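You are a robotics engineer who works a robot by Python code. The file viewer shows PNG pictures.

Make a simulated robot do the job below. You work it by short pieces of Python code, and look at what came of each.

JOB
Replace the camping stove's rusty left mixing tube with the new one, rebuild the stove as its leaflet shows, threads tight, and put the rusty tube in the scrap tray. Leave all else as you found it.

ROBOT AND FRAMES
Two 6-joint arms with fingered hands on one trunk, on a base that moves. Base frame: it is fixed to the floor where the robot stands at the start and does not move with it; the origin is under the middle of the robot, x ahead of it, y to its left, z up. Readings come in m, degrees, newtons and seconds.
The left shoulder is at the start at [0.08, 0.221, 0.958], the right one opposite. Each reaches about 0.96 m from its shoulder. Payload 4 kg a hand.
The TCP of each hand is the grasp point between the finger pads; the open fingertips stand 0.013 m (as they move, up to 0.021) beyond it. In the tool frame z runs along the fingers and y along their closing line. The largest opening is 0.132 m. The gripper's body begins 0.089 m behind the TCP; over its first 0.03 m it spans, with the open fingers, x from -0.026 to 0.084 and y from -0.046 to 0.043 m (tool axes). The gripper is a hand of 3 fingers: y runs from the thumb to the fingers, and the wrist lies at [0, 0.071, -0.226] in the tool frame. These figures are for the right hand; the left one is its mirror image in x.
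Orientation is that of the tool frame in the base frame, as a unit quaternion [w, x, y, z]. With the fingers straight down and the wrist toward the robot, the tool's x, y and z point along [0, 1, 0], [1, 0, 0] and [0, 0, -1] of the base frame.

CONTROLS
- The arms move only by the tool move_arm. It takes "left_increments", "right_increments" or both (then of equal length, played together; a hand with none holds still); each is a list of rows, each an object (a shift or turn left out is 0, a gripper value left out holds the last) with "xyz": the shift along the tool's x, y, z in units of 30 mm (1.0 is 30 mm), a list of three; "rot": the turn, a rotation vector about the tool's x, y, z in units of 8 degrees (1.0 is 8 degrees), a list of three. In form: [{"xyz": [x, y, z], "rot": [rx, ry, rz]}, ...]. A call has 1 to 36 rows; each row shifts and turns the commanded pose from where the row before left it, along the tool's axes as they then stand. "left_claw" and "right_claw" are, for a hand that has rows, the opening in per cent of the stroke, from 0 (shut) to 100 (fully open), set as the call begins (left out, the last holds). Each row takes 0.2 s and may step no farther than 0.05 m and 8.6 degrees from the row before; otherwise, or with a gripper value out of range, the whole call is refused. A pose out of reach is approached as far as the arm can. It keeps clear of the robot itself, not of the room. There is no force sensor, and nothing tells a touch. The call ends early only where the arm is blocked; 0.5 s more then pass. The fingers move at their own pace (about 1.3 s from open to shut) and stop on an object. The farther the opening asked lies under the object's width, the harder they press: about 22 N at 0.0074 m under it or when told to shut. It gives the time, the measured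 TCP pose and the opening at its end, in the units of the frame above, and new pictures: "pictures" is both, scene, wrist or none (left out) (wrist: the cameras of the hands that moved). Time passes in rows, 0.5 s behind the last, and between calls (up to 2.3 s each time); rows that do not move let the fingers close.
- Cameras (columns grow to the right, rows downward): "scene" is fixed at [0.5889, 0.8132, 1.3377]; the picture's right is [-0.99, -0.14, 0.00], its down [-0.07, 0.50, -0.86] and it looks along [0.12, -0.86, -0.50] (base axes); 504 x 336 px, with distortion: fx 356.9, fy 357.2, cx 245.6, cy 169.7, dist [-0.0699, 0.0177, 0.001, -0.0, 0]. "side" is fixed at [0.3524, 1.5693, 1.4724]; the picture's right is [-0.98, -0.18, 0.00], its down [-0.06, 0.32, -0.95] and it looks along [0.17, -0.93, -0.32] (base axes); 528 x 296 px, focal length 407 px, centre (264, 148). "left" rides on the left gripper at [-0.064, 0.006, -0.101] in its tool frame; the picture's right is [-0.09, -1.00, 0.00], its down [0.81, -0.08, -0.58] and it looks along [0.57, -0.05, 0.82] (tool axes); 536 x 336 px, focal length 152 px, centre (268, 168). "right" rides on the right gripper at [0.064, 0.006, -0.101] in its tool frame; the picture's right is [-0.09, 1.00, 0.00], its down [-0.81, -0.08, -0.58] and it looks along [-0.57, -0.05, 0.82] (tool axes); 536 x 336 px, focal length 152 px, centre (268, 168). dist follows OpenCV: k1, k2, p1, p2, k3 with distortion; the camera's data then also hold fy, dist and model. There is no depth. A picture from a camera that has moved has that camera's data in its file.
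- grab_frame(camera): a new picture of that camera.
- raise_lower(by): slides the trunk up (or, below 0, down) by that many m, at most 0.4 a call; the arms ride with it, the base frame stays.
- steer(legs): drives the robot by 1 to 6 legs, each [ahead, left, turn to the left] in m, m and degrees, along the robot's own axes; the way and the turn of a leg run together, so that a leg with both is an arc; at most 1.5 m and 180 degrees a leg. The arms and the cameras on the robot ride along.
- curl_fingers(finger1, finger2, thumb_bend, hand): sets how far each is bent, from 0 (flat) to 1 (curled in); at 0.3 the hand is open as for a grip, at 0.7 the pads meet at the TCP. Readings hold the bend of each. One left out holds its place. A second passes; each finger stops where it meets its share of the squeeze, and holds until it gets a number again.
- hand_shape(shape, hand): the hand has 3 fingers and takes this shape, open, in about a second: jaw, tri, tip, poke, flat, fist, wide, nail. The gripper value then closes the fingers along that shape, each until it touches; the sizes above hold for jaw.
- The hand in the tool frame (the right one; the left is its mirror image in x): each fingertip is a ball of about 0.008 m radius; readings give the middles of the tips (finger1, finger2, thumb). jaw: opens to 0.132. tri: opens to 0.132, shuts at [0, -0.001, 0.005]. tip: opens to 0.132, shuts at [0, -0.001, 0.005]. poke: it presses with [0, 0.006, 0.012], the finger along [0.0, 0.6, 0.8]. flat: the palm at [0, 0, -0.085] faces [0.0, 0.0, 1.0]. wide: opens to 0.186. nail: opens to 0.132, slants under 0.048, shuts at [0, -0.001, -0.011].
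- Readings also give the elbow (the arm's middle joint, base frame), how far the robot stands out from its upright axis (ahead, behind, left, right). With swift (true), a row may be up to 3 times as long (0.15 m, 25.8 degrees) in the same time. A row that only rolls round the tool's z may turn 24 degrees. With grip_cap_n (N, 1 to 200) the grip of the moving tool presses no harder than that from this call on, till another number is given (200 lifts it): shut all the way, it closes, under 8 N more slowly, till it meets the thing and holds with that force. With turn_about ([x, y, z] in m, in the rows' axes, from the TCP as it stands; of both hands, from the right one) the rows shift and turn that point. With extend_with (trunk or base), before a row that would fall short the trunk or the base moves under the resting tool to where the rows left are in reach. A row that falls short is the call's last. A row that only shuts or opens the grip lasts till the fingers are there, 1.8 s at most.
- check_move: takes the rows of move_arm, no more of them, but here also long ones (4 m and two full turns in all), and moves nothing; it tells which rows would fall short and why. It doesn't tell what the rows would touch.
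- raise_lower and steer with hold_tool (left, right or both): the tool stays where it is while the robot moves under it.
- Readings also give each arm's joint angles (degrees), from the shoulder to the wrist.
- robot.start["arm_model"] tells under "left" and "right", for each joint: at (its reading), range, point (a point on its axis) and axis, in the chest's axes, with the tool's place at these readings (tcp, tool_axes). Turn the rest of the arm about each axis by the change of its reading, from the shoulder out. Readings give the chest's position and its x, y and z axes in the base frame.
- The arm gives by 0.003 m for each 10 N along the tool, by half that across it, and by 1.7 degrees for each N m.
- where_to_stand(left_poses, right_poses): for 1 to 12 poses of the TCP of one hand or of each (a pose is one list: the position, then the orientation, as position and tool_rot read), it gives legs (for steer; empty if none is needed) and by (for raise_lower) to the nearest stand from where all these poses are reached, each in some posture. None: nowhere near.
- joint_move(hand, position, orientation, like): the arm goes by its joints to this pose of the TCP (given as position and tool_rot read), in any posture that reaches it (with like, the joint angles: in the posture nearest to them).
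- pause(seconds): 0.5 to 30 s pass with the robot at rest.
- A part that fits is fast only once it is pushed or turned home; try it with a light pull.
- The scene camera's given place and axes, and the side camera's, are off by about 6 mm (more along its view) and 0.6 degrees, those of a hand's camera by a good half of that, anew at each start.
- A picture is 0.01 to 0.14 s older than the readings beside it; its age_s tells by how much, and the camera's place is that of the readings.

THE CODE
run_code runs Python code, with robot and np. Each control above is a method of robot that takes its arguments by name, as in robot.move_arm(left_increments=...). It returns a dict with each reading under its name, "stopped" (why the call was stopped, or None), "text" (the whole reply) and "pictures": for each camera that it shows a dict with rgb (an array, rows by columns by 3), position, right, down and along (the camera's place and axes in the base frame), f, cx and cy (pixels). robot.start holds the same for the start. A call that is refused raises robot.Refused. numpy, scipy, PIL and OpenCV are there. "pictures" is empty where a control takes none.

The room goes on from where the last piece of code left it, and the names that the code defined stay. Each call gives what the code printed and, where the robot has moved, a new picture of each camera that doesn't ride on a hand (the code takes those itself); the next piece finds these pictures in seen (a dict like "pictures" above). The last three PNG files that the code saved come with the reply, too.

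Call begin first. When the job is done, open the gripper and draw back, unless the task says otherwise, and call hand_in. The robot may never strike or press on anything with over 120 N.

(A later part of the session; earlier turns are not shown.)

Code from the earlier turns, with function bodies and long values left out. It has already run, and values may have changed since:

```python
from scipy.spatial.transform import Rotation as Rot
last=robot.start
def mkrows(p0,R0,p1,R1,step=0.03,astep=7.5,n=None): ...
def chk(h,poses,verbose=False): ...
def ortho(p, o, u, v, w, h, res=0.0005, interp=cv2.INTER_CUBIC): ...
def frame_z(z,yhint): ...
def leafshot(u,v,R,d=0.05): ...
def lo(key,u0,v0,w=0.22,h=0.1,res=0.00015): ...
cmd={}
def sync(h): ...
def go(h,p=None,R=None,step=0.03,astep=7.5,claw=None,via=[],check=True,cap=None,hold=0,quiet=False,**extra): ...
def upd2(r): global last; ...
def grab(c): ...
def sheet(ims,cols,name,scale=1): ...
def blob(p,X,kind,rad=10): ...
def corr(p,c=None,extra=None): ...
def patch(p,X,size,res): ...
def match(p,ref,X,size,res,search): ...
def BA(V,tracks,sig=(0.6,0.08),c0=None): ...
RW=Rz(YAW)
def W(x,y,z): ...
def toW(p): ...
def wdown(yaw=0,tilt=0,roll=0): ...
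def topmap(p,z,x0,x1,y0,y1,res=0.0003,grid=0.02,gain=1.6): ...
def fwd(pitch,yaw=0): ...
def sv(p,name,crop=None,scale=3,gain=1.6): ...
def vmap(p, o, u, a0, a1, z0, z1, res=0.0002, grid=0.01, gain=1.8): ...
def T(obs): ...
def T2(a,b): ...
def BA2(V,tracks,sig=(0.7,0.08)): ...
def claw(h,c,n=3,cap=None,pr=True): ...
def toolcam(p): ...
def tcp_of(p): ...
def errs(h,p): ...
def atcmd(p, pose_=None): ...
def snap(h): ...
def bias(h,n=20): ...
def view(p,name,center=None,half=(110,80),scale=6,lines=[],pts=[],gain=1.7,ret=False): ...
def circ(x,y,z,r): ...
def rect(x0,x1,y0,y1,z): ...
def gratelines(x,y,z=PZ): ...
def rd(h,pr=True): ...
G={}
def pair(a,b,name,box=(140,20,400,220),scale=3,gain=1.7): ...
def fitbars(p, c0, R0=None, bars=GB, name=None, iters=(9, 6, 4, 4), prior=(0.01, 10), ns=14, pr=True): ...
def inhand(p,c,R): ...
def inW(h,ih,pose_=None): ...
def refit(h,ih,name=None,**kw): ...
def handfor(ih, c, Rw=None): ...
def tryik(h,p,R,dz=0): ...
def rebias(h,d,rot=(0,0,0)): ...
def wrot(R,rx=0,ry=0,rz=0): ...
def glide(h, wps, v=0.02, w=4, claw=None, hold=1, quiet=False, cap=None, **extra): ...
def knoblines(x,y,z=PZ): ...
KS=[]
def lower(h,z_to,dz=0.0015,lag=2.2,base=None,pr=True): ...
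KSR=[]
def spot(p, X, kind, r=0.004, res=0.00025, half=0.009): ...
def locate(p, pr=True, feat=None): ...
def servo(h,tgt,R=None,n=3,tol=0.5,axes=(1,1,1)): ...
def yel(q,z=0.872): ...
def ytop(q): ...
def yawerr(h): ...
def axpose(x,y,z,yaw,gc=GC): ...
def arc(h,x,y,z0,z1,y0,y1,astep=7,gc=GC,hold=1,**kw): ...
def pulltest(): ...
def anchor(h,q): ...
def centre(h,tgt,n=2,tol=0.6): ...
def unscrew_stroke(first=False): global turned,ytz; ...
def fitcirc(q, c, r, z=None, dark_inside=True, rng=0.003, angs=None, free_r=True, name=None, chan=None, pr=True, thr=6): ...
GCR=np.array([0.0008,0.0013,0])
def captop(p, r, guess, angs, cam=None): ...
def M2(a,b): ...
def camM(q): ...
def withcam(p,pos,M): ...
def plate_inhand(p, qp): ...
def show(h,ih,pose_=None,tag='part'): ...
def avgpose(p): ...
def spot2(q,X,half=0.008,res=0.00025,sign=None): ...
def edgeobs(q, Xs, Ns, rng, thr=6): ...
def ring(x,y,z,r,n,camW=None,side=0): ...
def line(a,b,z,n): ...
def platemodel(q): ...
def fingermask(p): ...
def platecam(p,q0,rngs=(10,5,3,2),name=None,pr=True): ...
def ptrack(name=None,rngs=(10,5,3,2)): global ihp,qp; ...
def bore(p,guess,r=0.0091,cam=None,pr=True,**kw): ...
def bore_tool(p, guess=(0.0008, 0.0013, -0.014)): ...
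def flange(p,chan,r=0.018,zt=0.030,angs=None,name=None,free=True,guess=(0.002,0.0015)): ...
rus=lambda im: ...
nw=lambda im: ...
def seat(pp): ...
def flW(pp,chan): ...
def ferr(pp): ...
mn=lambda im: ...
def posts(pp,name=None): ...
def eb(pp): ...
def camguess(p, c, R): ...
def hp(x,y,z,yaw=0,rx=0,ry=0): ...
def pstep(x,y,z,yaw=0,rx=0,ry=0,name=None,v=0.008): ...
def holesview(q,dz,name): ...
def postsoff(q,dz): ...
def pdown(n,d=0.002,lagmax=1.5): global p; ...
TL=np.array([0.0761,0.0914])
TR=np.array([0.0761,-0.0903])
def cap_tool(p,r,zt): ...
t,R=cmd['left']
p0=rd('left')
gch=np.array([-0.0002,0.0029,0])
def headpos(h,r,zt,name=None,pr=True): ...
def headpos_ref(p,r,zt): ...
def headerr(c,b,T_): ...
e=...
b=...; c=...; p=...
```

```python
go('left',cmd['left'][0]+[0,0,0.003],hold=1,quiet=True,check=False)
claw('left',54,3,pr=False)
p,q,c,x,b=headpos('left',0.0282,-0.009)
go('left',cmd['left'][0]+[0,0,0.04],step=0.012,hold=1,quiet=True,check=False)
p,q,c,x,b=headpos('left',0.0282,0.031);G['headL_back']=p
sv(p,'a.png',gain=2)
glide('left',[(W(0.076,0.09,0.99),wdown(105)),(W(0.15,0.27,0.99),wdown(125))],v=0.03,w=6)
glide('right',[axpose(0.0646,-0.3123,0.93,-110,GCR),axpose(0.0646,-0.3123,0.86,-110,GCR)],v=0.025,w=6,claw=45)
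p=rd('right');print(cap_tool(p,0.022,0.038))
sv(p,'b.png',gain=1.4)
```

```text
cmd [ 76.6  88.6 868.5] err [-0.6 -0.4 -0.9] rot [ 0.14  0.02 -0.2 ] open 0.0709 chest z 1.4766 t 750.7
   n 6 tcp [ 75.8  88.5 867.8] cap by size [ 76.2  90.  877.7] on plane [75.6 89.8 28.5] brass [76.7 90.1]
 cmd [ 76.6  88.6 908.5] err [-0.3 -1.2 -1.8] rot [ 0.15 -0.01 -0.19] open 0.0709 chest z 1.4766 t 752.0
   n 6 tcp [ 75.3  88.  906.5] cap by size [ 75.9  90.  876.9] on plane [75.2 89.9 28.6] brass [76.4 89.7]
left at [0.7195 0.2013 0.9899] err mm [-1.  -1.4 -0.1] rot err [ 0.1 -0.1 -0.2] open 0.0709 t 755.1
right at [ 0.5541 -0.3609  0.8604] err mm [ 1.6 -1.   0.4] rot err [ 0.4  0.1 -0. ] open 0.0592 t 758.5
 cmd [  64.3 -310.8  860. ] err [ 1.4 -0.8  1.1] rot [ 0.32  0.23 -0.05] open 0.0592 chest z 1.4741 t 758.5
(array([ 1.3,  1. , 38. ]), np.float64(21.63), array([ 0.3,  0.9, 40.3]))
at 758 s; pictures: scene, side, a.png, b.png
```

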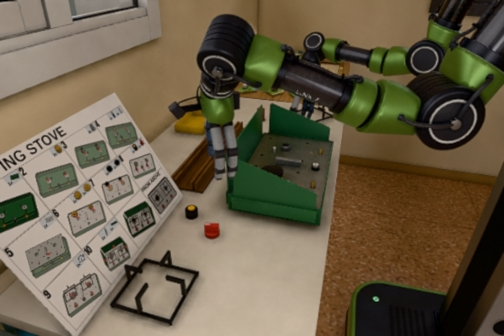

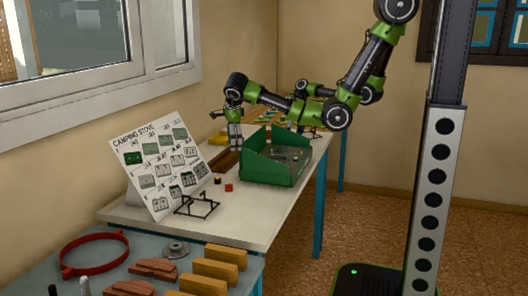

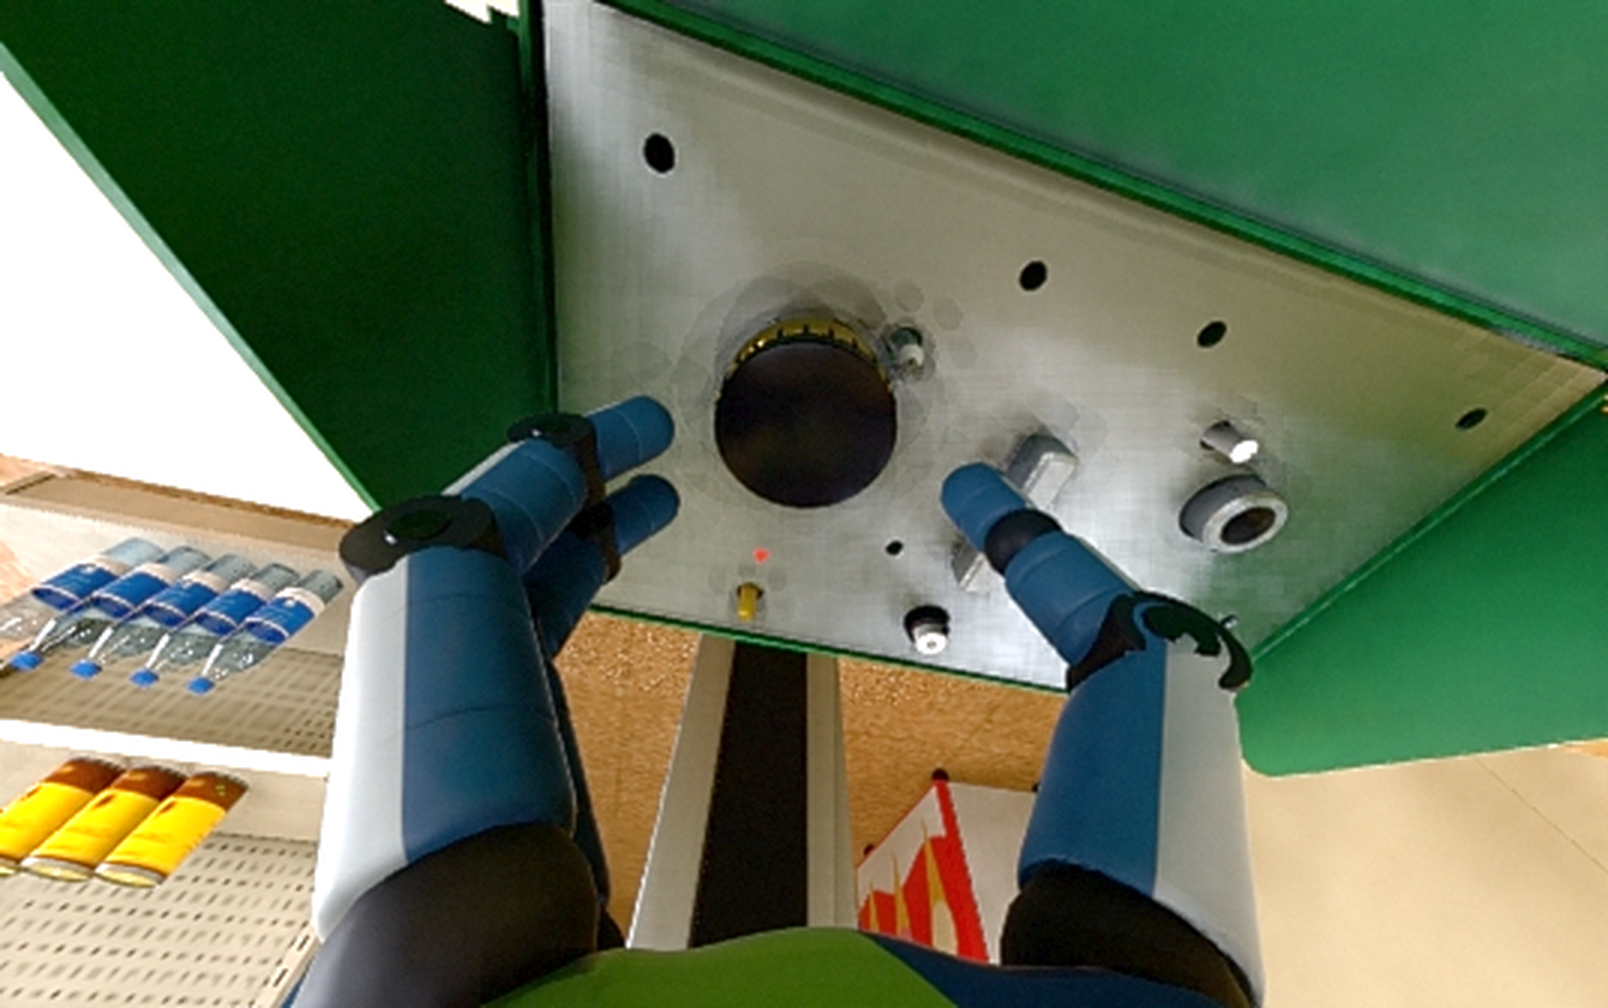

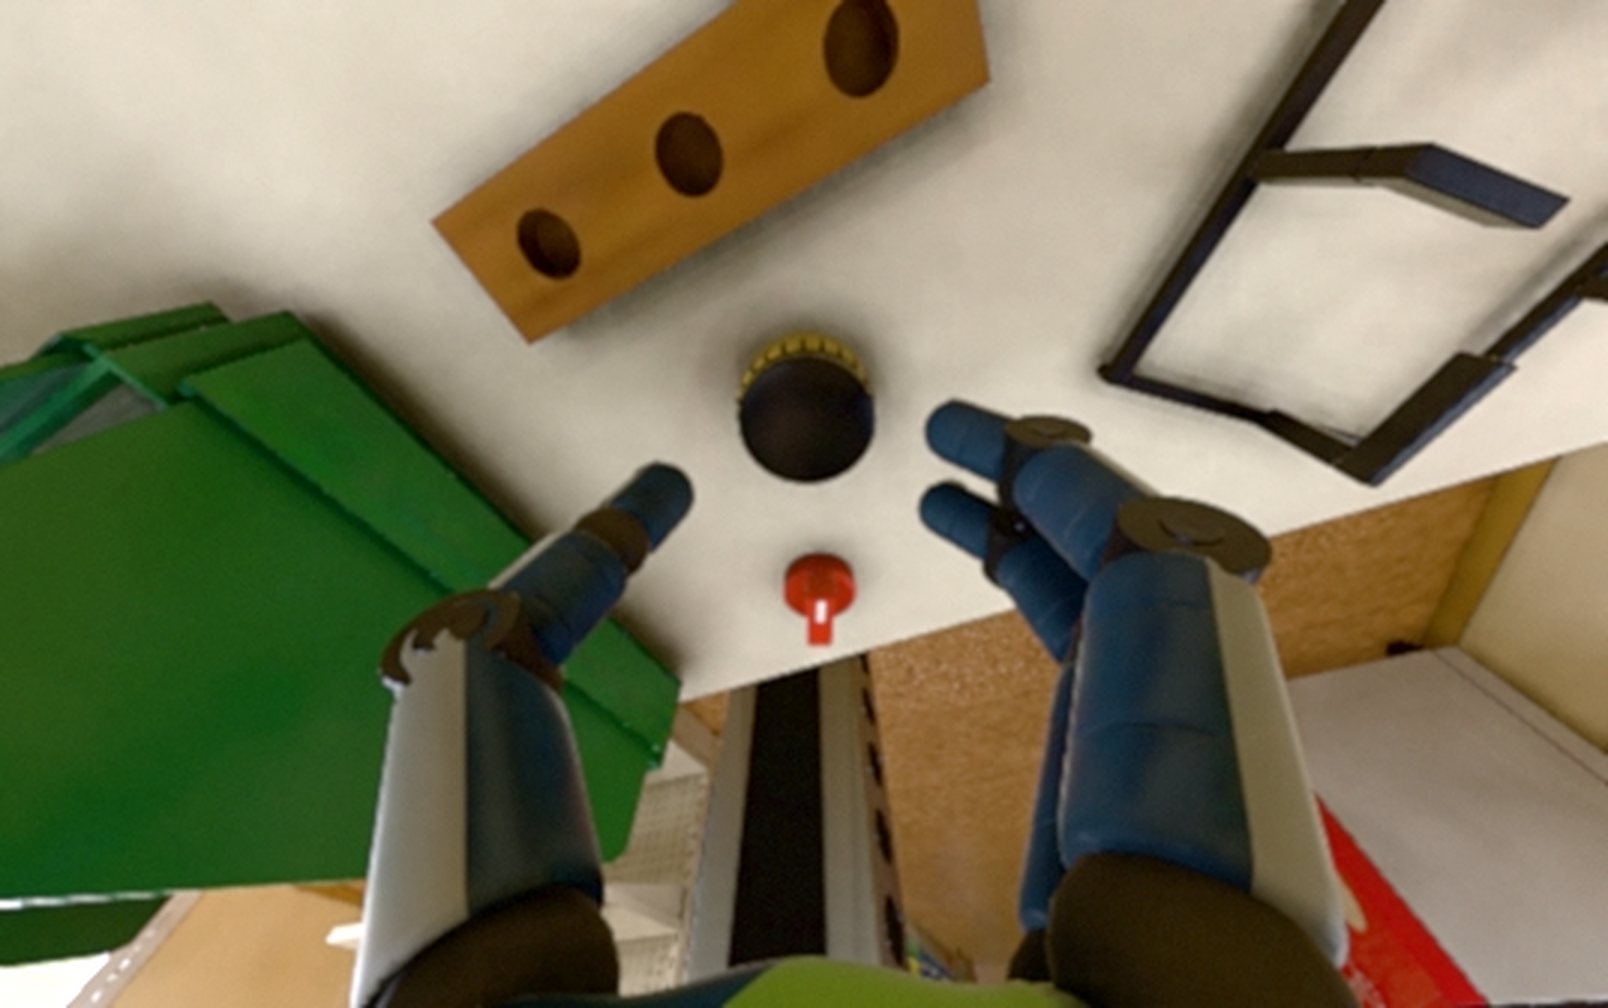

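```python
print('ref open',cap_tool(G['headR_open'],0.022,-0.0125),'ref closed',cap_tool(G['headR0'],0.022,-0.013))
headpos_ref(G['headR_open'],0.022,-0.013);headpos_ref(G['headR0'],0.022,-0.013)
t,R=cmd['right']
go('right',t+[0,0,-0.034],step=0.012,hold=1,quiet=True)
p=rd('right');m=cap_tool(p,0.022,0.004);print(m)
d=(m[0][:2]-[0.8,1.5])/1000
t,R=cmd['right'];go('right',t+R@np.r_[d,0.011],step=0.006,hold=1,quiet=True,check=False)
p=rd('right');m=cap_tool(p,0.022,-0.0075);print(m)
sv(p,'a.png',crop=(170,60,370,220),scale=6)
```

```text
ref open (array([  1.2,   1.2, -12.5]), np.float64(21.94), array([  1. ,   1.2, -12.2])) ref closed (array([  0.7,   3.1, -13. ]), np.float64(21.82), array([  0.7,   3.1, -12.8]))
   ref n 6 tcp [ 76.  -88.  859.7] cap [ 76.6 -89.4 877.4] brass [ 78.3 -90.1]
   ref n 6 tcp [ 75.9 -87.8 859.5] cap [ 75.8 -91.  877.7] brass [ 77.7 -91.8]
 cmd [  64.3 -310.8  826. ] err [ 0.2 -1.3  1.2] rot [ 0.21  0.21 -0.02] open 0.0592 chest z 1.4741 t 759.7
(array([1.2, 0.8, 4. ]), np.float64(21.84), array([0.8, 0.7, 4.7]))
 cmd [  64.9 -310.3  815. ] err [ 0.9 -1.5  3.1] rot [ 0.3   0.33 -0.03] open 0.0592 chest z 1.4741 t 760.6
(array([ 2.1,  1.8, -7.5]), np.float64(21.37), array([ 0.2,  1.7, -4.8]))
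at 761 s; pictures: scene, side, a.png
```

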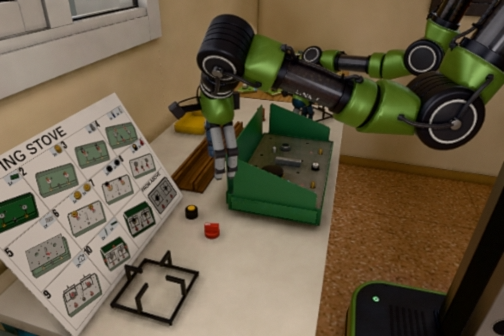

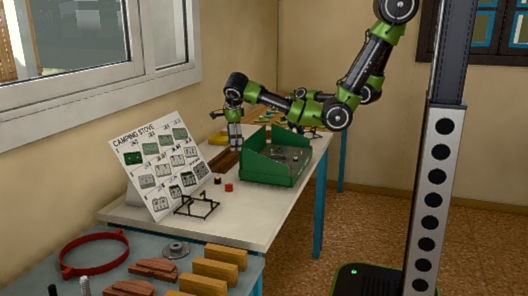

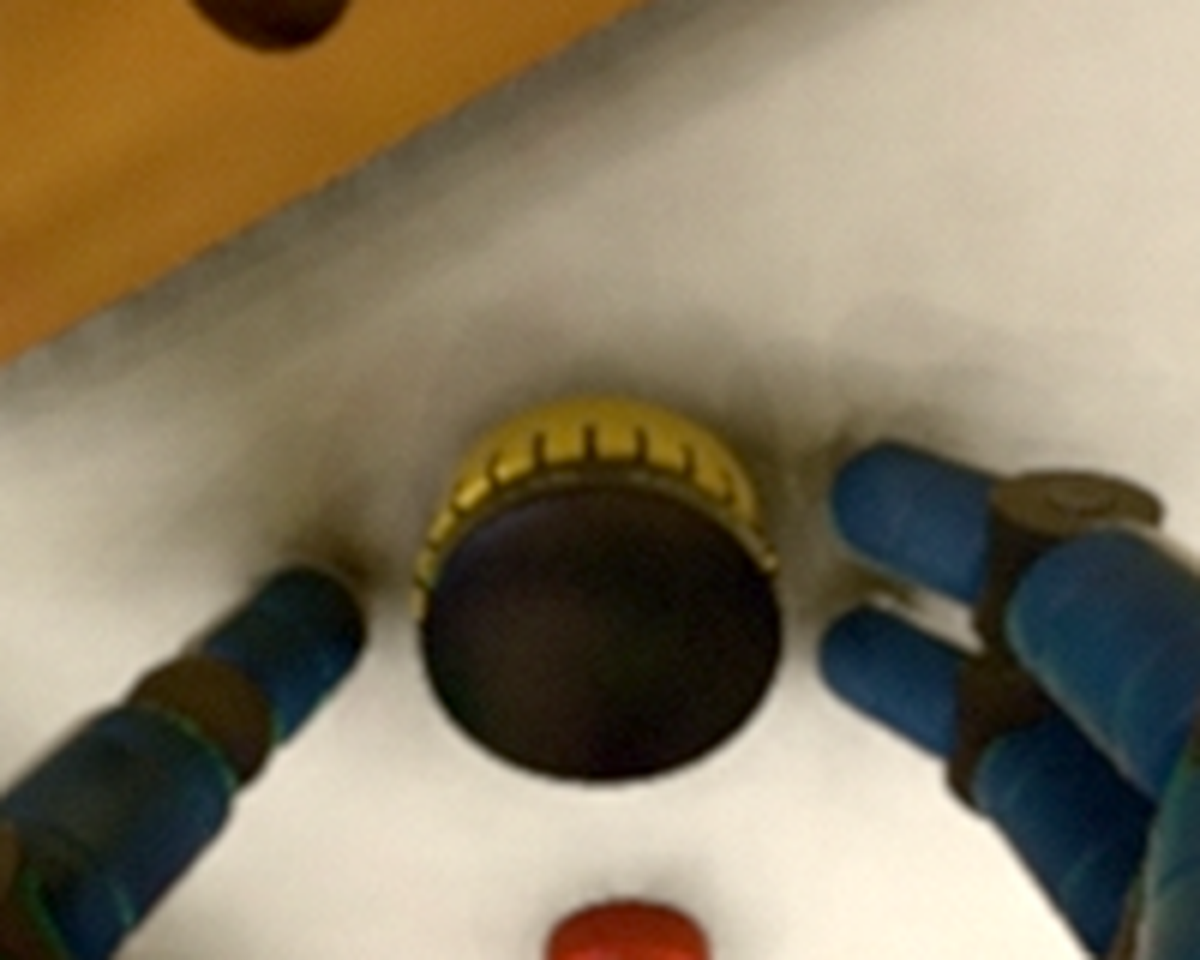

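```python
for i in range(2):
    go('right',cmd['right'][0]-[0,0,0.0015],hold=2,quiet=True,check=False)
    p=rd('right');m=cap_tool(p,0.022,-0.0075);print(m,p['tips'].round(4).tolist(),toW(p['read'][0]),toW(tcp_of(p)[0]))
pair(G['headR_park'],p,'a.png',box=(170,60,370,220),scale=4,gain=1.5);print(cap_tool(G['headR_park'],0.022,-0.0075))
```

```text
cmd [  64.9 -310.3  813.5] err [ 1.2 -1.3  1.6] rot [ 0.29  0.31 -0.02] open 0.0592 chest z 1.4741 t 761.3
(array([ 0.5,  1.5, -7.5]), np.float64(21.79), array([-0.1,  1.4, -6.6])) [[0.0116, 0.0388, 0.0057], [-0.0114, 0.0374, 0.0051], [-0.0002, -0.0387, 0.0047]] [ 0.0667 -0.3112  0.8152] [ 0.0656 -0.312   0.8149]
 cmd [  64.9 -310.3  812. ] err [ 1.7 -1.7  2.5] rot [ 0.2   0.24 -0.1 ] open 0.0591 chest z 1.4745 t 762.0
(array([ 0.1,  1.1, -7.5]), np.float64(21.92), array([-0.1,  1.1, -7.2])) [[0.0125, 0.0375, 0.0048], [-0.0114, 0.0374, 0.0051], [-0.0002, -0.0387, 0.0047]] [ 0.0667 -0.3115  0.8147] [ 0.0666 -0.3124  0.8142]
(array([ 0.8,  2.3, -7.5]), np.float64(21.98), array([ 0.6,  2.3, -7.3]))
at 762 s; pictures: scene, side, a.png
```

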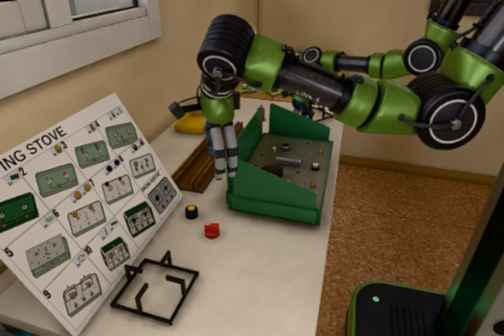

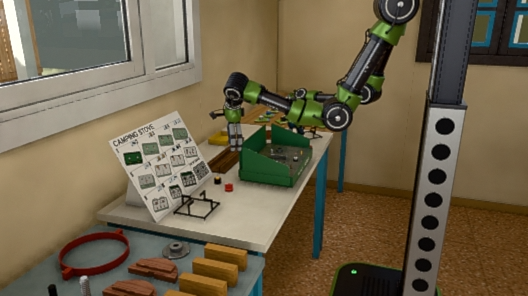

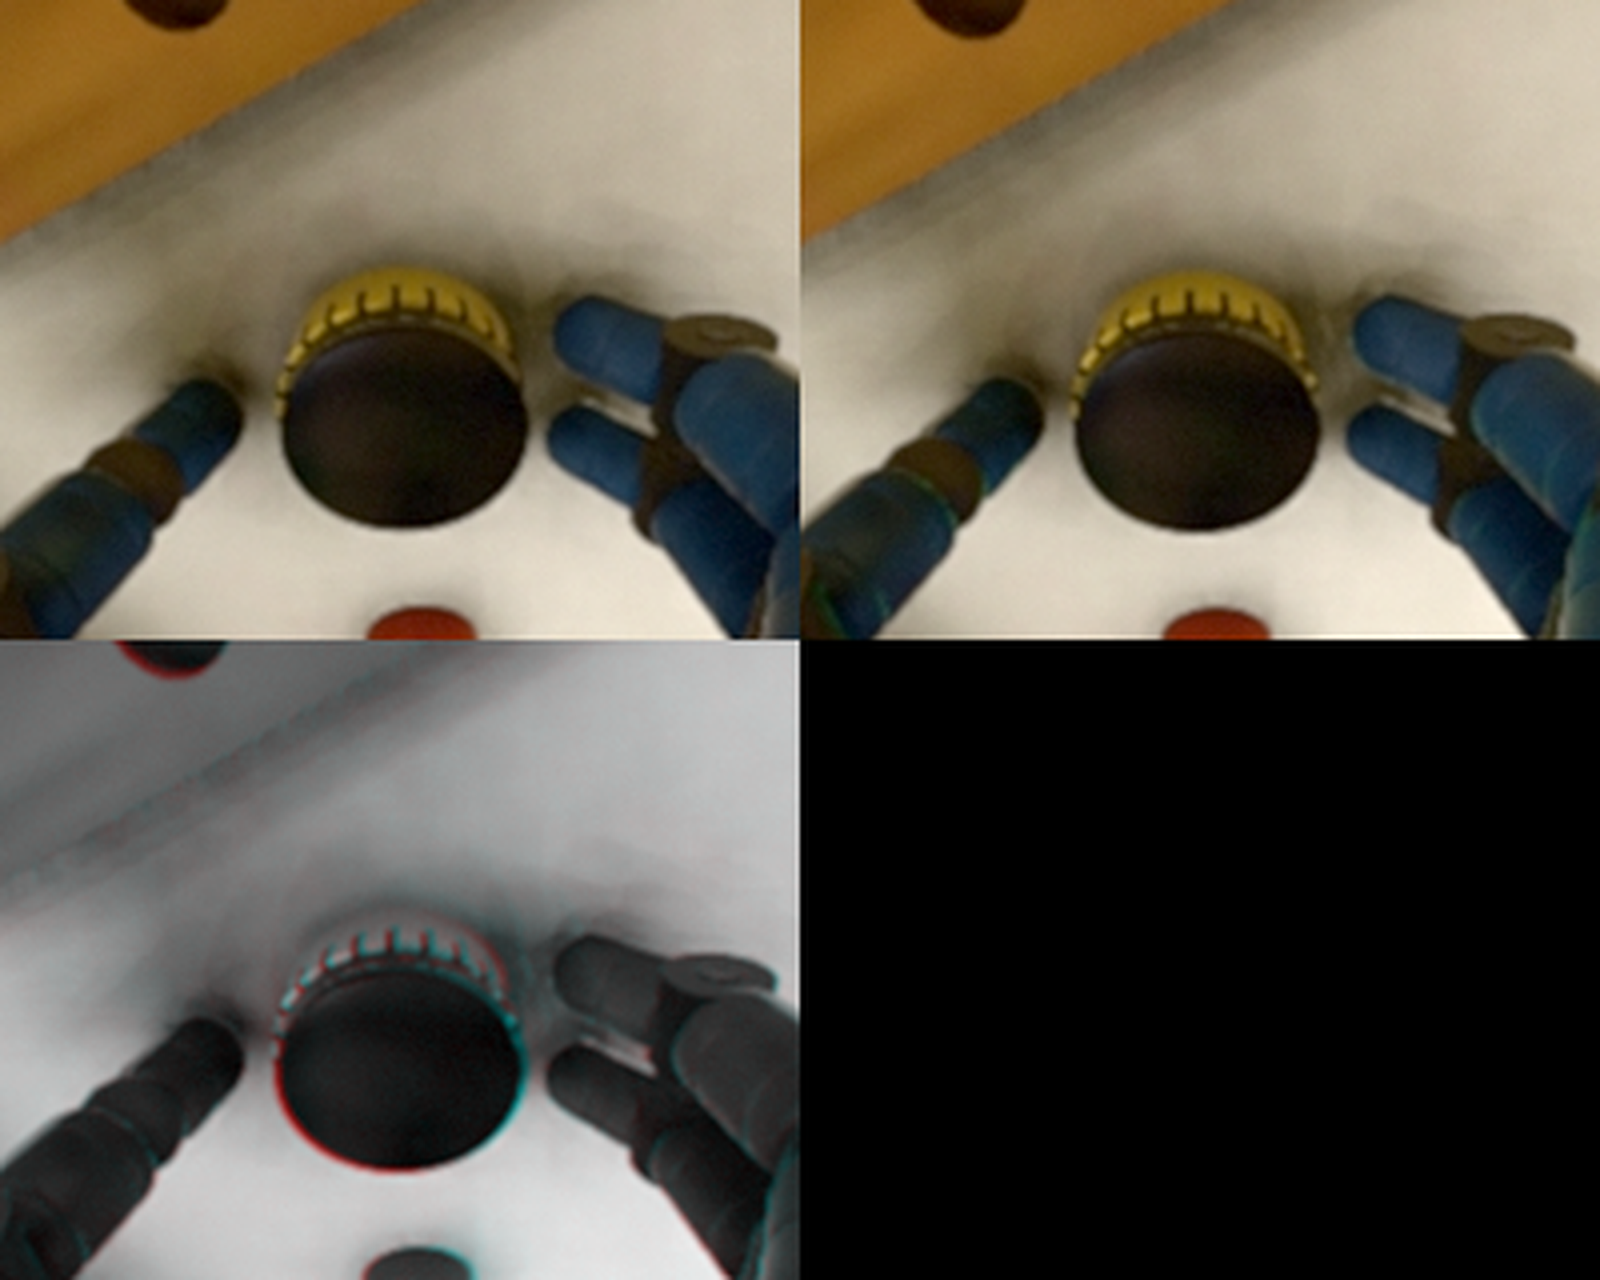

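```python
t,R=cmd['right'];go('right',t+R@np.array([-0.0005,-0.0006,-0.0012]),hold=1,quiet=True,check=False)
claw('right',0,3)
p0=rd('right');print(cap_tool(p0,0.022,-0.007))
go('right',cmd['right'][0]+[0,0,0.015],step=0.005,hold=1,quiet=True,check=False)
p=rd('right');m=cap_tool(p,0.022,-0.007);print(m)
pair(p0,p,'a.png',box=(170,60,370,220),scale=4,gain=1.5)
```

```text
right claw 0 open 0.0398 tips [[12.1, 29.0, 4.8], [-11.4, 26.9, 5.5], [-0.2, -26.2, 2.7]] bend [0.58, 0.58, 0.58] t 764.0
 cmd [  64.6 -309.5  813.2] err [ 1.4 -2.2  1.3] rot [ 0.24  0.34 -0.01] open 0.0398 chest z 1.4744 t 764.0
(array([ 0. ,  2.7, -7. ]), np.float64(22.16), array([ 0.3,  2.7, -7.5]))
 cmd [  64.6 -309.5  828.2] err [-0.2 -1.5  0.5] rot [0.33 0.28 0.01] open 0.0391 chest z 1.475 t 765.0
(array([-0.4,  3.6, -7. ]), np.float64(22.03), array([-0.3,  3.6, -7.2]))
at 765 s; pictures: scene, side, a.png
```

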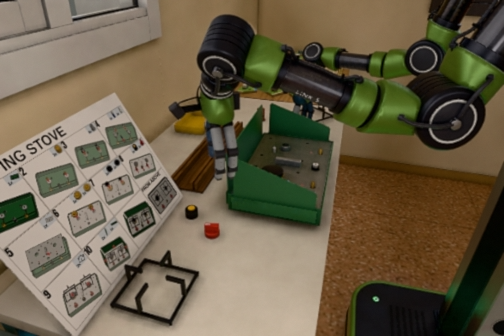

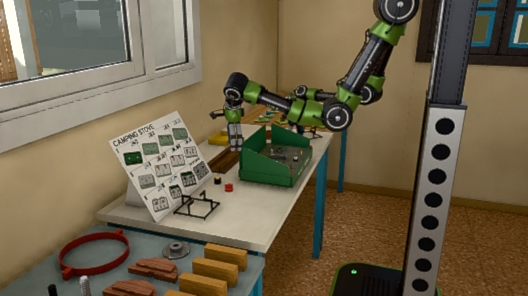

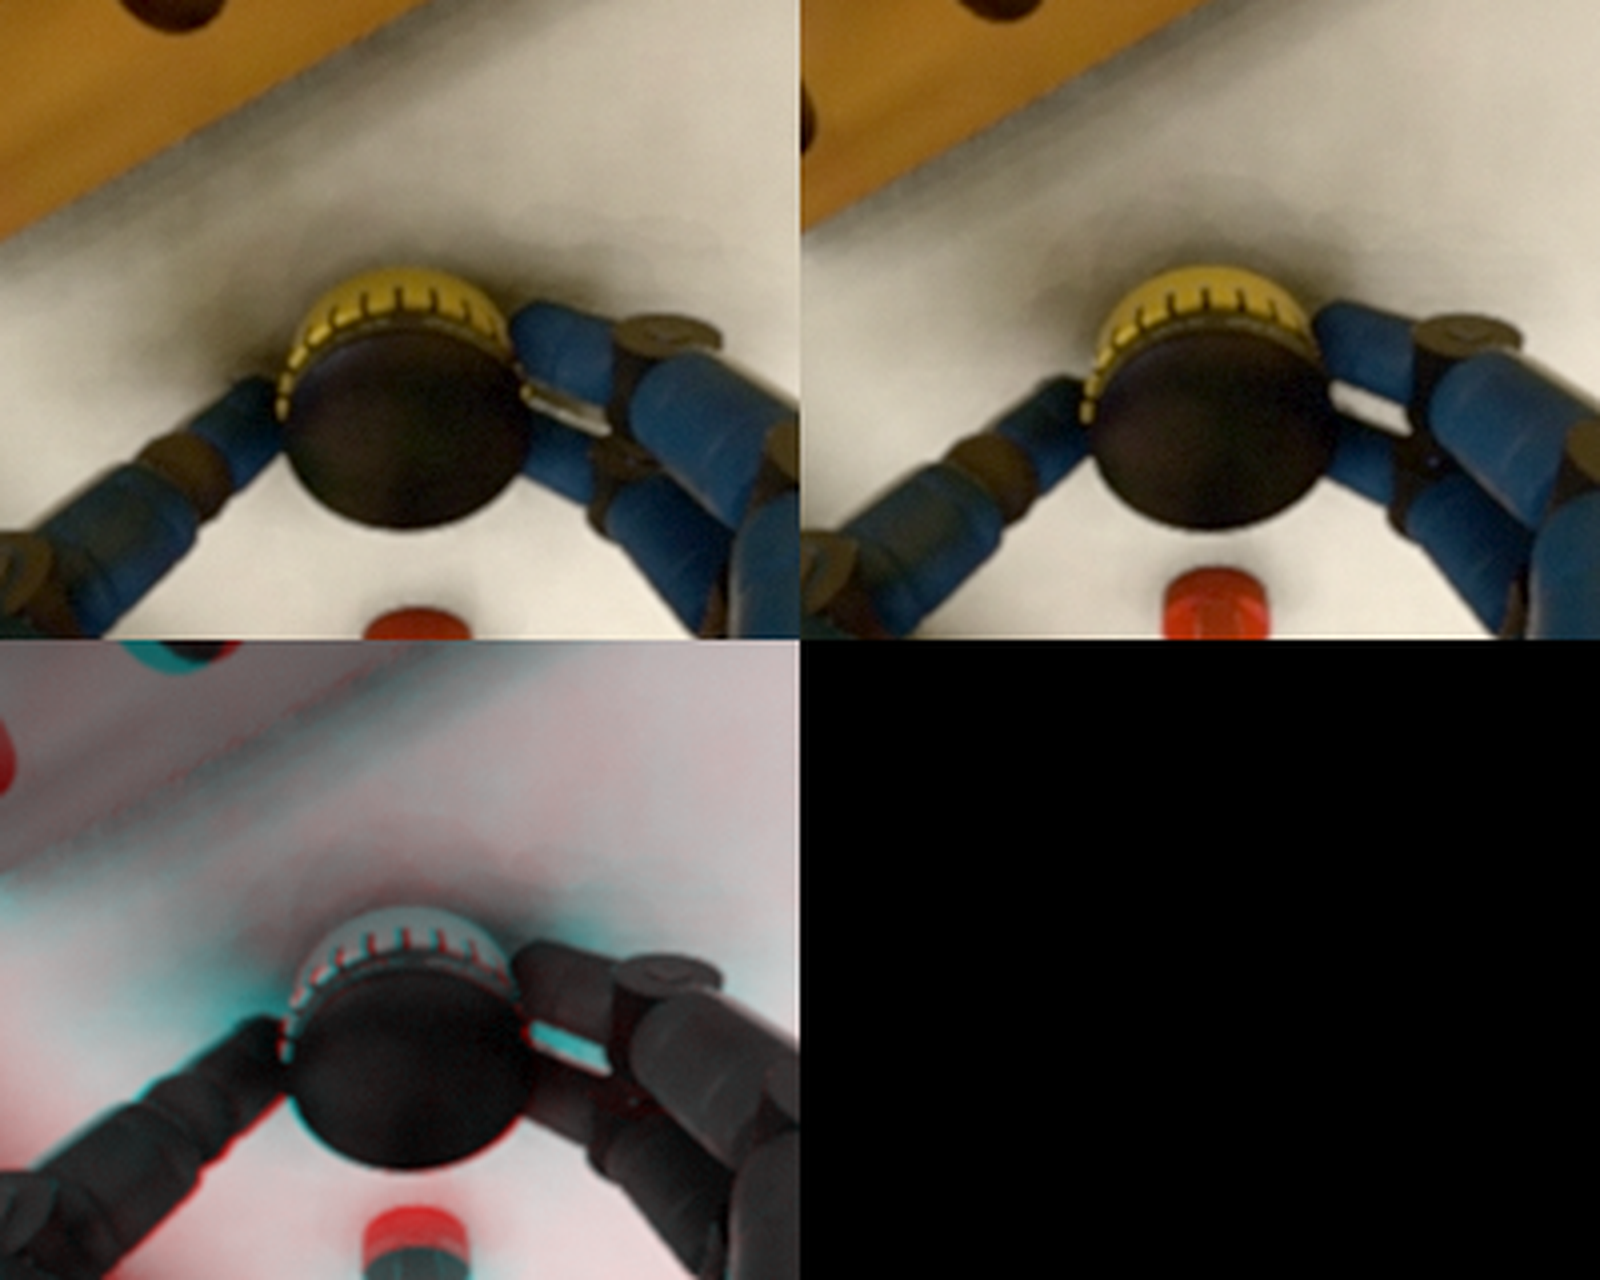

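```python
gch=np.array([-0.0002,0.0034,0])
glide('right',[(cmd['right'][0]+[0,0,0.08],None),axpose(0.068,-0.29,0.99,-115,gch),axpose(0.075,-0.15,1.0,-110,gch),axpose(*TR,0.98,-100,gch),axpose(*TR,0.89,-100,gch)],v=0.02,w=4)
p,q,c,x,b=headpos('right',0.022,-0.0073,'a.png')
def headerrR(c,b): return np.array([(TR[0]-0.0002-c[0]+TR[0]+0.0015-b[0])/2,(TR[1]+0.0005-c[1]+TR[1]+0.0001-b[1])/2])
e=headerrR(c,b);print(e*1000)
go('right',cmd['right'][0]+RW@np.r_[e*0.8,-0.011],step=0.005,hold=1,quiet=True,check=False)
for i in range(3):
    p,q,c,x,b=headpos('right',0.022,-0.0073);e=headerrR(c,b);print('  e',(e*1000).round(1))
    if np.abs(e).max()<0.0005: break
    go('right',cmd['right'][0]+RW@np.r_[e*0.7,0],hold=1,quiet=True,check=False)
```

```text
right at [ 0.5969 -0.1422  0.8924] err mm [-0.1 -2.   2.4] rot err [0.2 0.1 0. ] open 0.0384 t 770.8
 cmd [ 76.9 -87.  890. ] err [ 0.6 -2.1  1.9] rot [0.23 0.09 0.03] open 0.0384 chest z 1.4763 t 770.8
a.png crop 201 97 scale 10
   n 6 tcp [ 76.7 -87.4 892. ] cap by size [ 77.4 -90.5 900.2] on plane [ 76.7 -90.3  22.3] brass [ 78.8 -90.8]
[-1.384   0.6386]
 cmd [ 75.8 -86.5 879. ] err [ 0.4 -2.1  2.3] rot [ 0.21  0.12 -0.02] open 0.0384 chest z 1.4763 t 771.9
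   n 6 tcp [ 75.3 -87.6 881.6] cap by size [ 76.5 -90.8 890.4] on plane [ 75.4 -90.5  22.3] brass [ 77.1 -90.9]
  e [-0.1  0.8]
 cmd [ 75.7 -85.9 879. ] err [ 0.9 -1.8  2. ] rot [0.23 0.08 0.06] open 0.0384 chest z 1.4763 t 772.4
   n 6 tcp [ 75.  -86.9 881.6] cap by size [ 75.9 -89.9 890. ] on plane [ 75.1 -89.7  22.3] brass [ 74.9 -89.6]
  e [ 1.4 -0.2]
 cmd [ 76.7 -86.1 879. ] err [ 0.5 -1.7  1.4] rot [0.23 0.14 0.04] open 0.0384 chest z 1.4763 t 772.8
   n 6 tcp [ 76.1 -87.2 881.4] cap by size [ 77.  -90.4 889.9] on plane [ 76.1 -90.1  22.3] brass [ 78.  -90.3]
  e [-0.7  0.3]
at 773 s; pictures: scene, side, a.png
```

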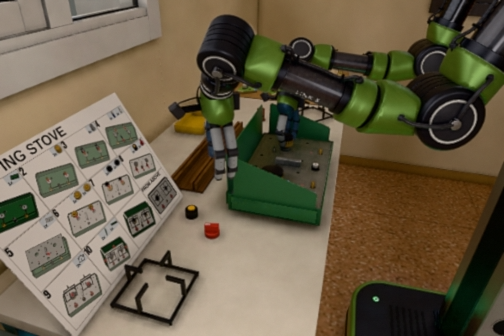

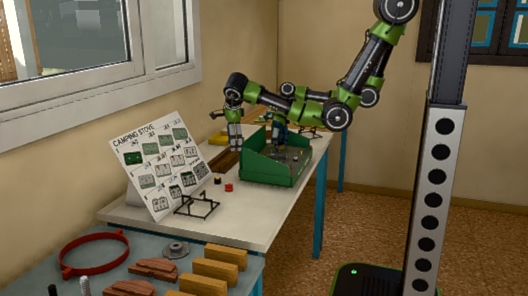

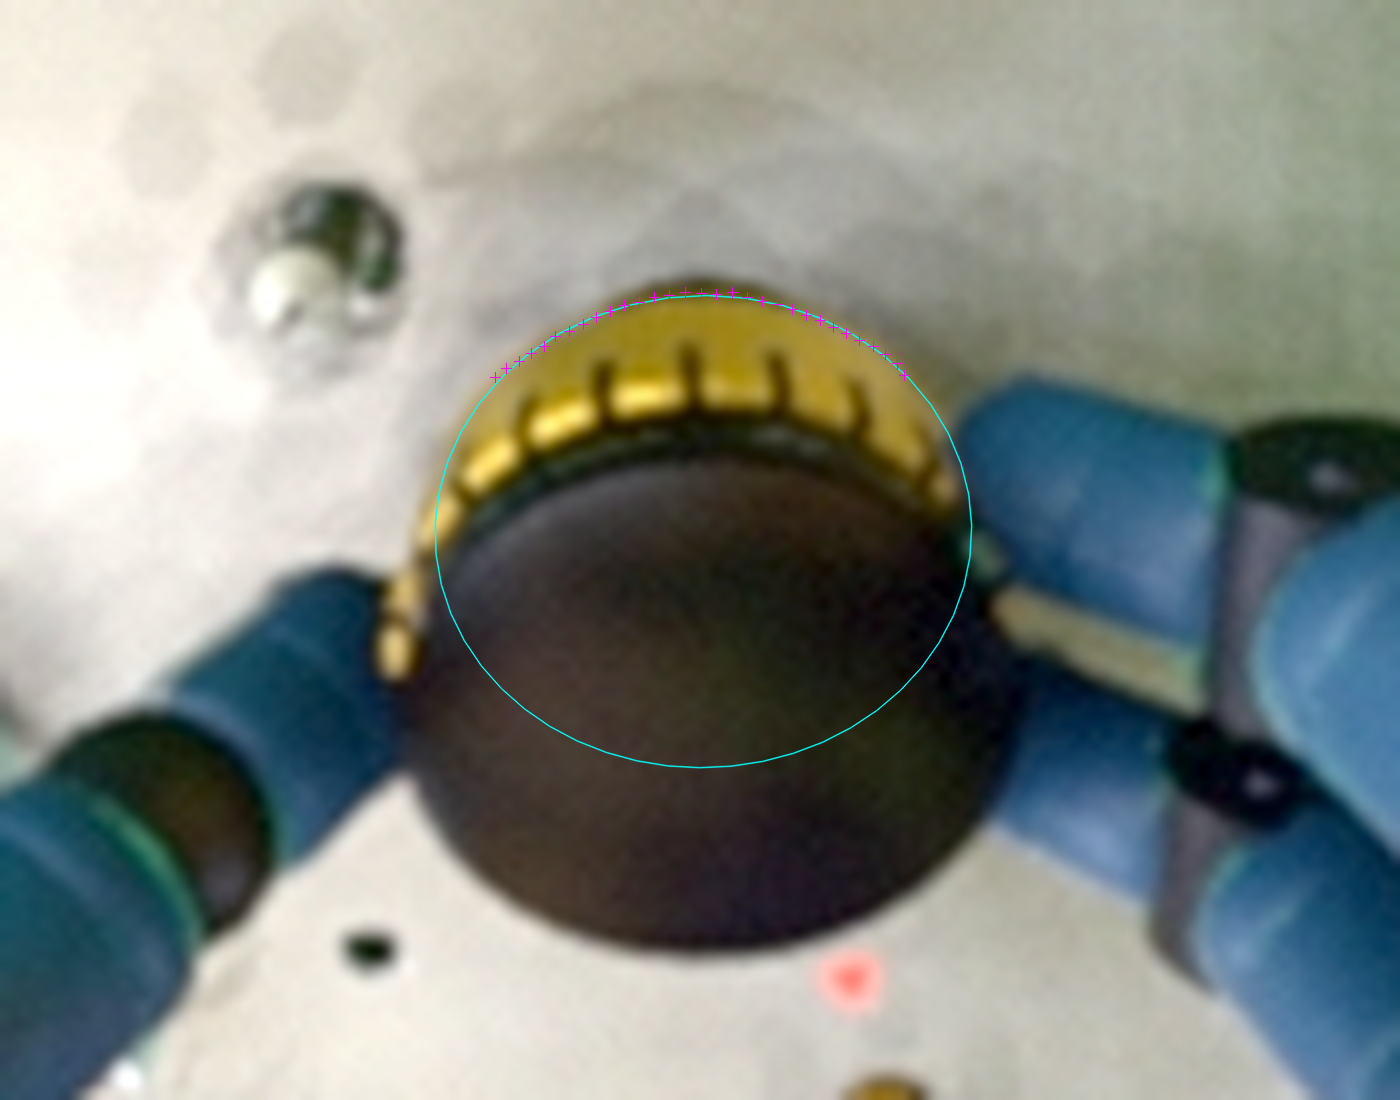

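```python
lags=[]
for i in range(12):
    go('right',cmd['right'][0]-[0,0,0.0015],hold=1,quiet=True,check=False)
    p,q,c,x,b=headpos('right',0.022,-0.0078,pr=False)
    lag=(toW(q['tcp'][0])[2]-toW(cmd['right'][0])[2])*1000;lags.append(lag);print('   lag',round(lag,1),last['right_opening'])
    if lag>4.6: break
sv(p,'a.png',crop=(150,40,390,220),scale=5,gain=1.6)
```

```text
n 6 tcp [ 75.5 -87.5 879. ] cap by size [ 76.5 -90.6 887.5] on plane [ 76.  -90.5  22.2] brass [ 77.6 -90.6]
   lag 1.5 0.0384
   n 6 tcp [ 75.8 -87.3 877.7] cap by size [ 76.8 -90.5 886.4] on plane [ 76.2 -90.3  22.2] brass [ 75.5 -90.1]
   lag 1.7 0.0384
   n 6 tcp [ 75.8 -87.3 876.6] cap by size [ 76.8 -90.4 885.1] on plane [ 76.3 -90.3  22.2] brass [ 76.4 -90.2]
   lag 2.1 0.0384
   n 5 tcp [ 75.7 -87.3 875.5] cap by size [ 76.5 -90.3 883.8] on plane [ 76.2 -90.3  22.2] brass [ 77.8 -90.6]
   lag 2.5 0.0384
   n 5 tcp [ 75.7 -87.1 873.4] cap by size [ 76.5 -90.2 881.7] on plane [ 76.1 -90.1  22.1] brass [ 77.8 -90.5]
   lag 1.9 0.0384
   n 5 tcp [ 75.8 -87.1 872.3] cap by size [ 76.5 -90.1 880.5] on plane [ 76.1 -90.1  22.1] brass [ 76.2 -90. ]
   lag 2.3 0.0384
   n 5 tcp [ 75.8 -87.  870.3] cap by size [ 76.7 -90.1 878.7] on plane [ 76.3 -90.   22.2] brass [ 75.6 -89.7]
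   lag 1.8 0.0384
   n 5 tcp [ 75.2 -87.1 869.3] cap by size [ 76.2 -90.2 877.8] on plane [ 75.7 -90.1  22.2] brass [ 75.9 -89.9]
   lag 2.3 0.0384
   n 5 tcp [ 75.1 -87.1 869. ] cap by size [ 75.9 -90.2 877.6] on plane [ 75.3 -90.1  22.2] brass [ 77.2 -90.3]
   lag 3.5 0.0384
   n 5 tcp [ 75.2 -87.1 868.5] cap by size [ 75.6 -90.  877.1] on plane [ 75.  -89.8  22.2] brass [ 77.2 -90.2]
   lag 4.5 0.0385
   n 5 tcp [ 75.3 -87.  868.1] cap by size [ 75.8 -89.8 877. ] on plane [ 75.  -89.7  22.3] brass [ 77.2 -90.2]
   lag 5.6 0.0387
at 779 s; pictures: scene, side, a.png
```

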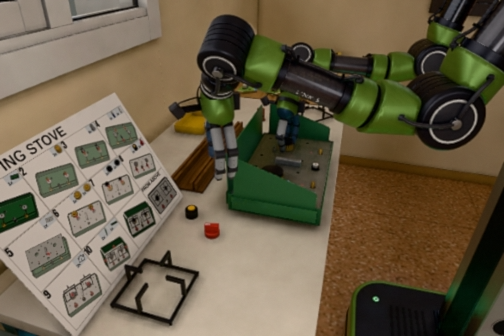

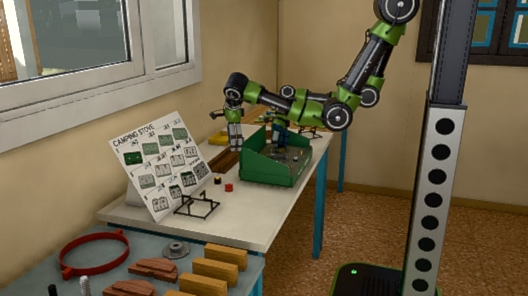

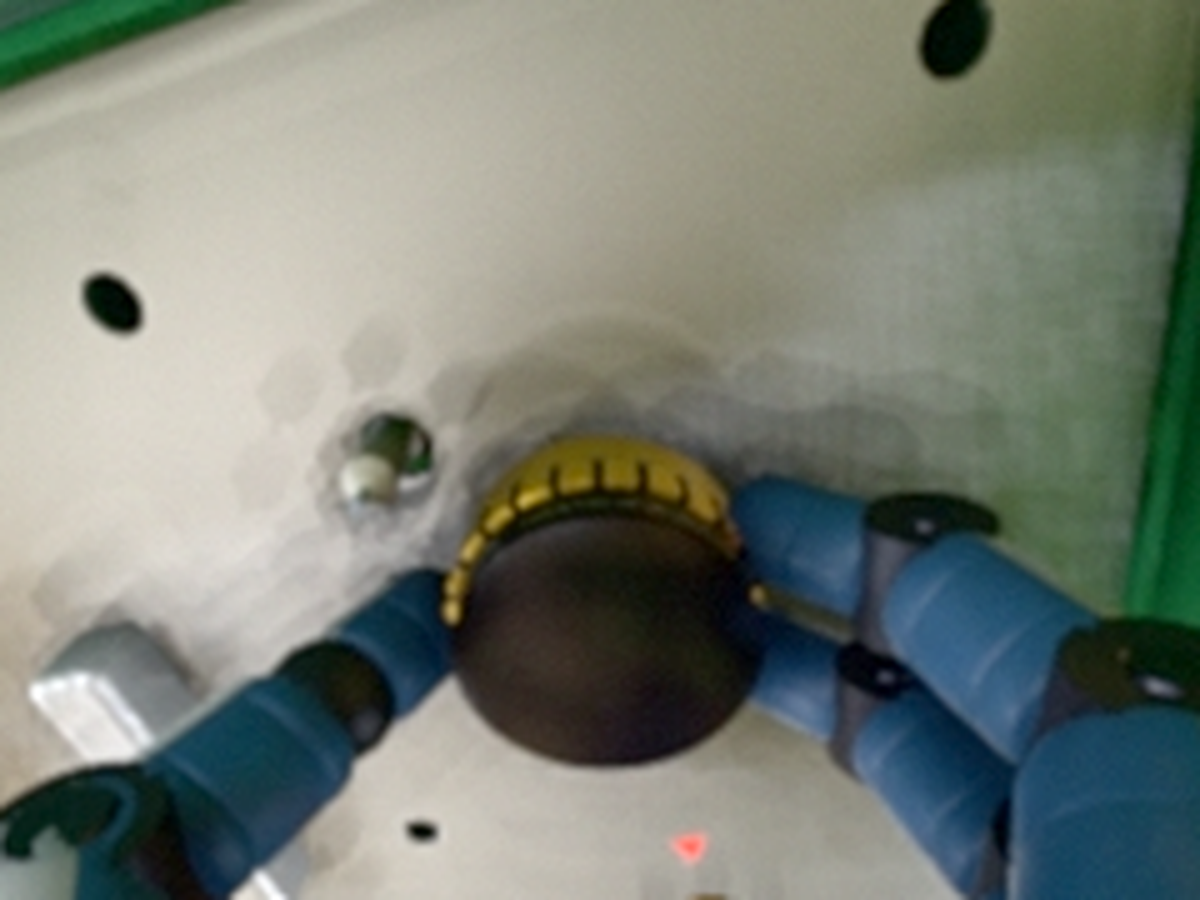

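```python
go('right',cmd['right'][0]+[0,0,0.004],hold=1,quiet=True,check=False)
claw('right',45,3,pr=False)
p,q,c,x,b=headpos('right',0.022,-0.008)
go('right',cmd['right'][0]+[0,0,0.042],step=0.012,hold=1,quiet=True,check=False)
p,q,c,x,b=headpos('right',0.022,0.033);G['headR_back']=p
pair(G['headR_hover'],p,'a.png',box=(120,40,420,240),scale=2.6,gain=1.6)
for k in('knobL_open','knobL0','knobL_park','knobR_open','knobR0','knobR_park','ign_open','ign0','ign_free','ign_park'):
    c=G[k]['cmd'];print(k,(toW(c[0])*1000).round(1),np.degrees(Rot.from_matrix(RW.T@c[1]@wdown(0).T@RW).as_rotvec()).round(1),G[k]['tips'].round(4).tolist(),G[k].get('corr'))
print(type(KS),len(KS),type(KS[0]),len(KSR))
for s in KS+KSR:
    pp=s if isinstance(s,dict) else s[0];print(pp['cam'],(toW(pp['cmd'][0])*1000).round(1),(toW(pp['read'][0])*1000).round(1))
```

```text
cmd [ 76.2 -85.8 866.5] err [ 0.3 -2.4  2.5] rot [0.25 0.12 0.08] open 0.0584 chest z 1.4756 t 781.4
   n 5 tcp [ 75.4 -87.  869.4] cap by size [ 76.1 -89.5 877.3] on plane [ 76.2 -89.5  21.9] brass [ 77.6 -89.8]
 cmd [ 76.2 -85.8 908.5] err [ 0.5 -1.4  1.6] rot [0.17 0.09 0.06] open 0.0584 chest z 1.4756 t 782.7
   n 6 tcp [ 75.8 -86.5 910.8] cap by size [ 76.2 -89.4 877. ] on plane [ 76.5 -89.5  21.9] brass [ 77.7 -89.6]
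knobL_open [-25.   90.  873.5] [ 2.4 -2.4 90. ] [[-0.012, 0.0242, 0.0055], [0.0122, 0.0236, 0.0049], [-0.0001, -0.0247, 0.003]] None
knobL0 [-25.   90.  873.5] [ 2.4 -2.4 90. ] [[-0.0118, 0.0147, 0.0055], [0.0125, 0.0129, 0.006], [0.0008, -0.0172, 0.0023]] None
knobL_park [170.  270.  823.5] [  2.7  -2.2 102. ] [[-0.0119, 0.0239, 0.0046], [0.0119, 0.0232, 0.0048], [-0.0005, -0.025, 0.0045]] None
knobR_open [-25.5 -91.2 876. ] [ -2.4  -2.4 -90. ] [[0.0124, 0.0242, 0.0054], [-0.0118, 0.0244, 0.0052], [0.0001, -0.0253, 0.0049]] None
knobR0 [-25.5 -91.2 876. ] [ -2.4  -2.4 -90. ] [[0.0118, 0.016, 0.0058], [-0.012, 0.0141, 0.0058], [0.0004, -0.017, 0.0037]] None
knobR_park [ -20.  -280.   824.5] [  -3.    -1.9 -115. ] [[0.0123, 0.0238, 0.0052], [-0.0125, 0.0241, 0.0051], [-0.0002, -0.0252, 0.0053]] None
ign_open [-21.1   1.6 863. ] [ 0.  0. 55.] [[-0.0123, 0.0292, 0.0051], [0.0124, 0.0286, 0.0059], [0.0001, -0.0298, 0.0041]] True
ign0 [-21.1   1.6 863. ] [ 0.  0. 55.] [[-0.0118, 0.0192, 0.0053], [0.0116, 0.0173, 0.0053], [0.0008, -0.0198, 0.0039]] True
ign_free [-20.7  -0.8 872.9] [  0.   0. 135.] [[-0.0119, 0.0187, 0.0048], [0.0116, 0.0176, 0.0045], [-0.0004, -0.019, 0.0023]] True
ign_park [240.  220.  814.5] [  0.   0. 120.] [[-0.0125, 0.0291, 0.0047], [0.0121, 0.0295, 0.0056], [-0.0002, -0.0294, 0.0034]] None
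<class 'list'> 5 <class 'dict'> 6
left [-25.  90. 887.] [-26.1  91.  889.2]
left [-25.  90. 891.] [-25.5  91.5 893.2]
left [-25.  90. 896.] [-25.7  90.2 897.5]
left [-25.  90. 910.] [-25.7  89.6 910.9]
left [-25.  90. 930.] [-26.1  89.8 931.3]
right [-25.5 -91.2 880. ] [-25.7 -90.3 875.8]
right [-25.5 -91.2 884. ] [-25.4 -90.5 883.5]
right [-25.5 -91.2 890. ] [-25.5 -90.4 888.4]
right [-25.5 -91.2 896. ] [-25.2 -89.8 895.4]
right [-25.5 -91.2 910. ] [-25.1 -90.3 909.2]
right [-25.5 -91.2 930. ] [-25.5 -91.  929.6]
at 783 s; pictures: scene, side, a.png
```

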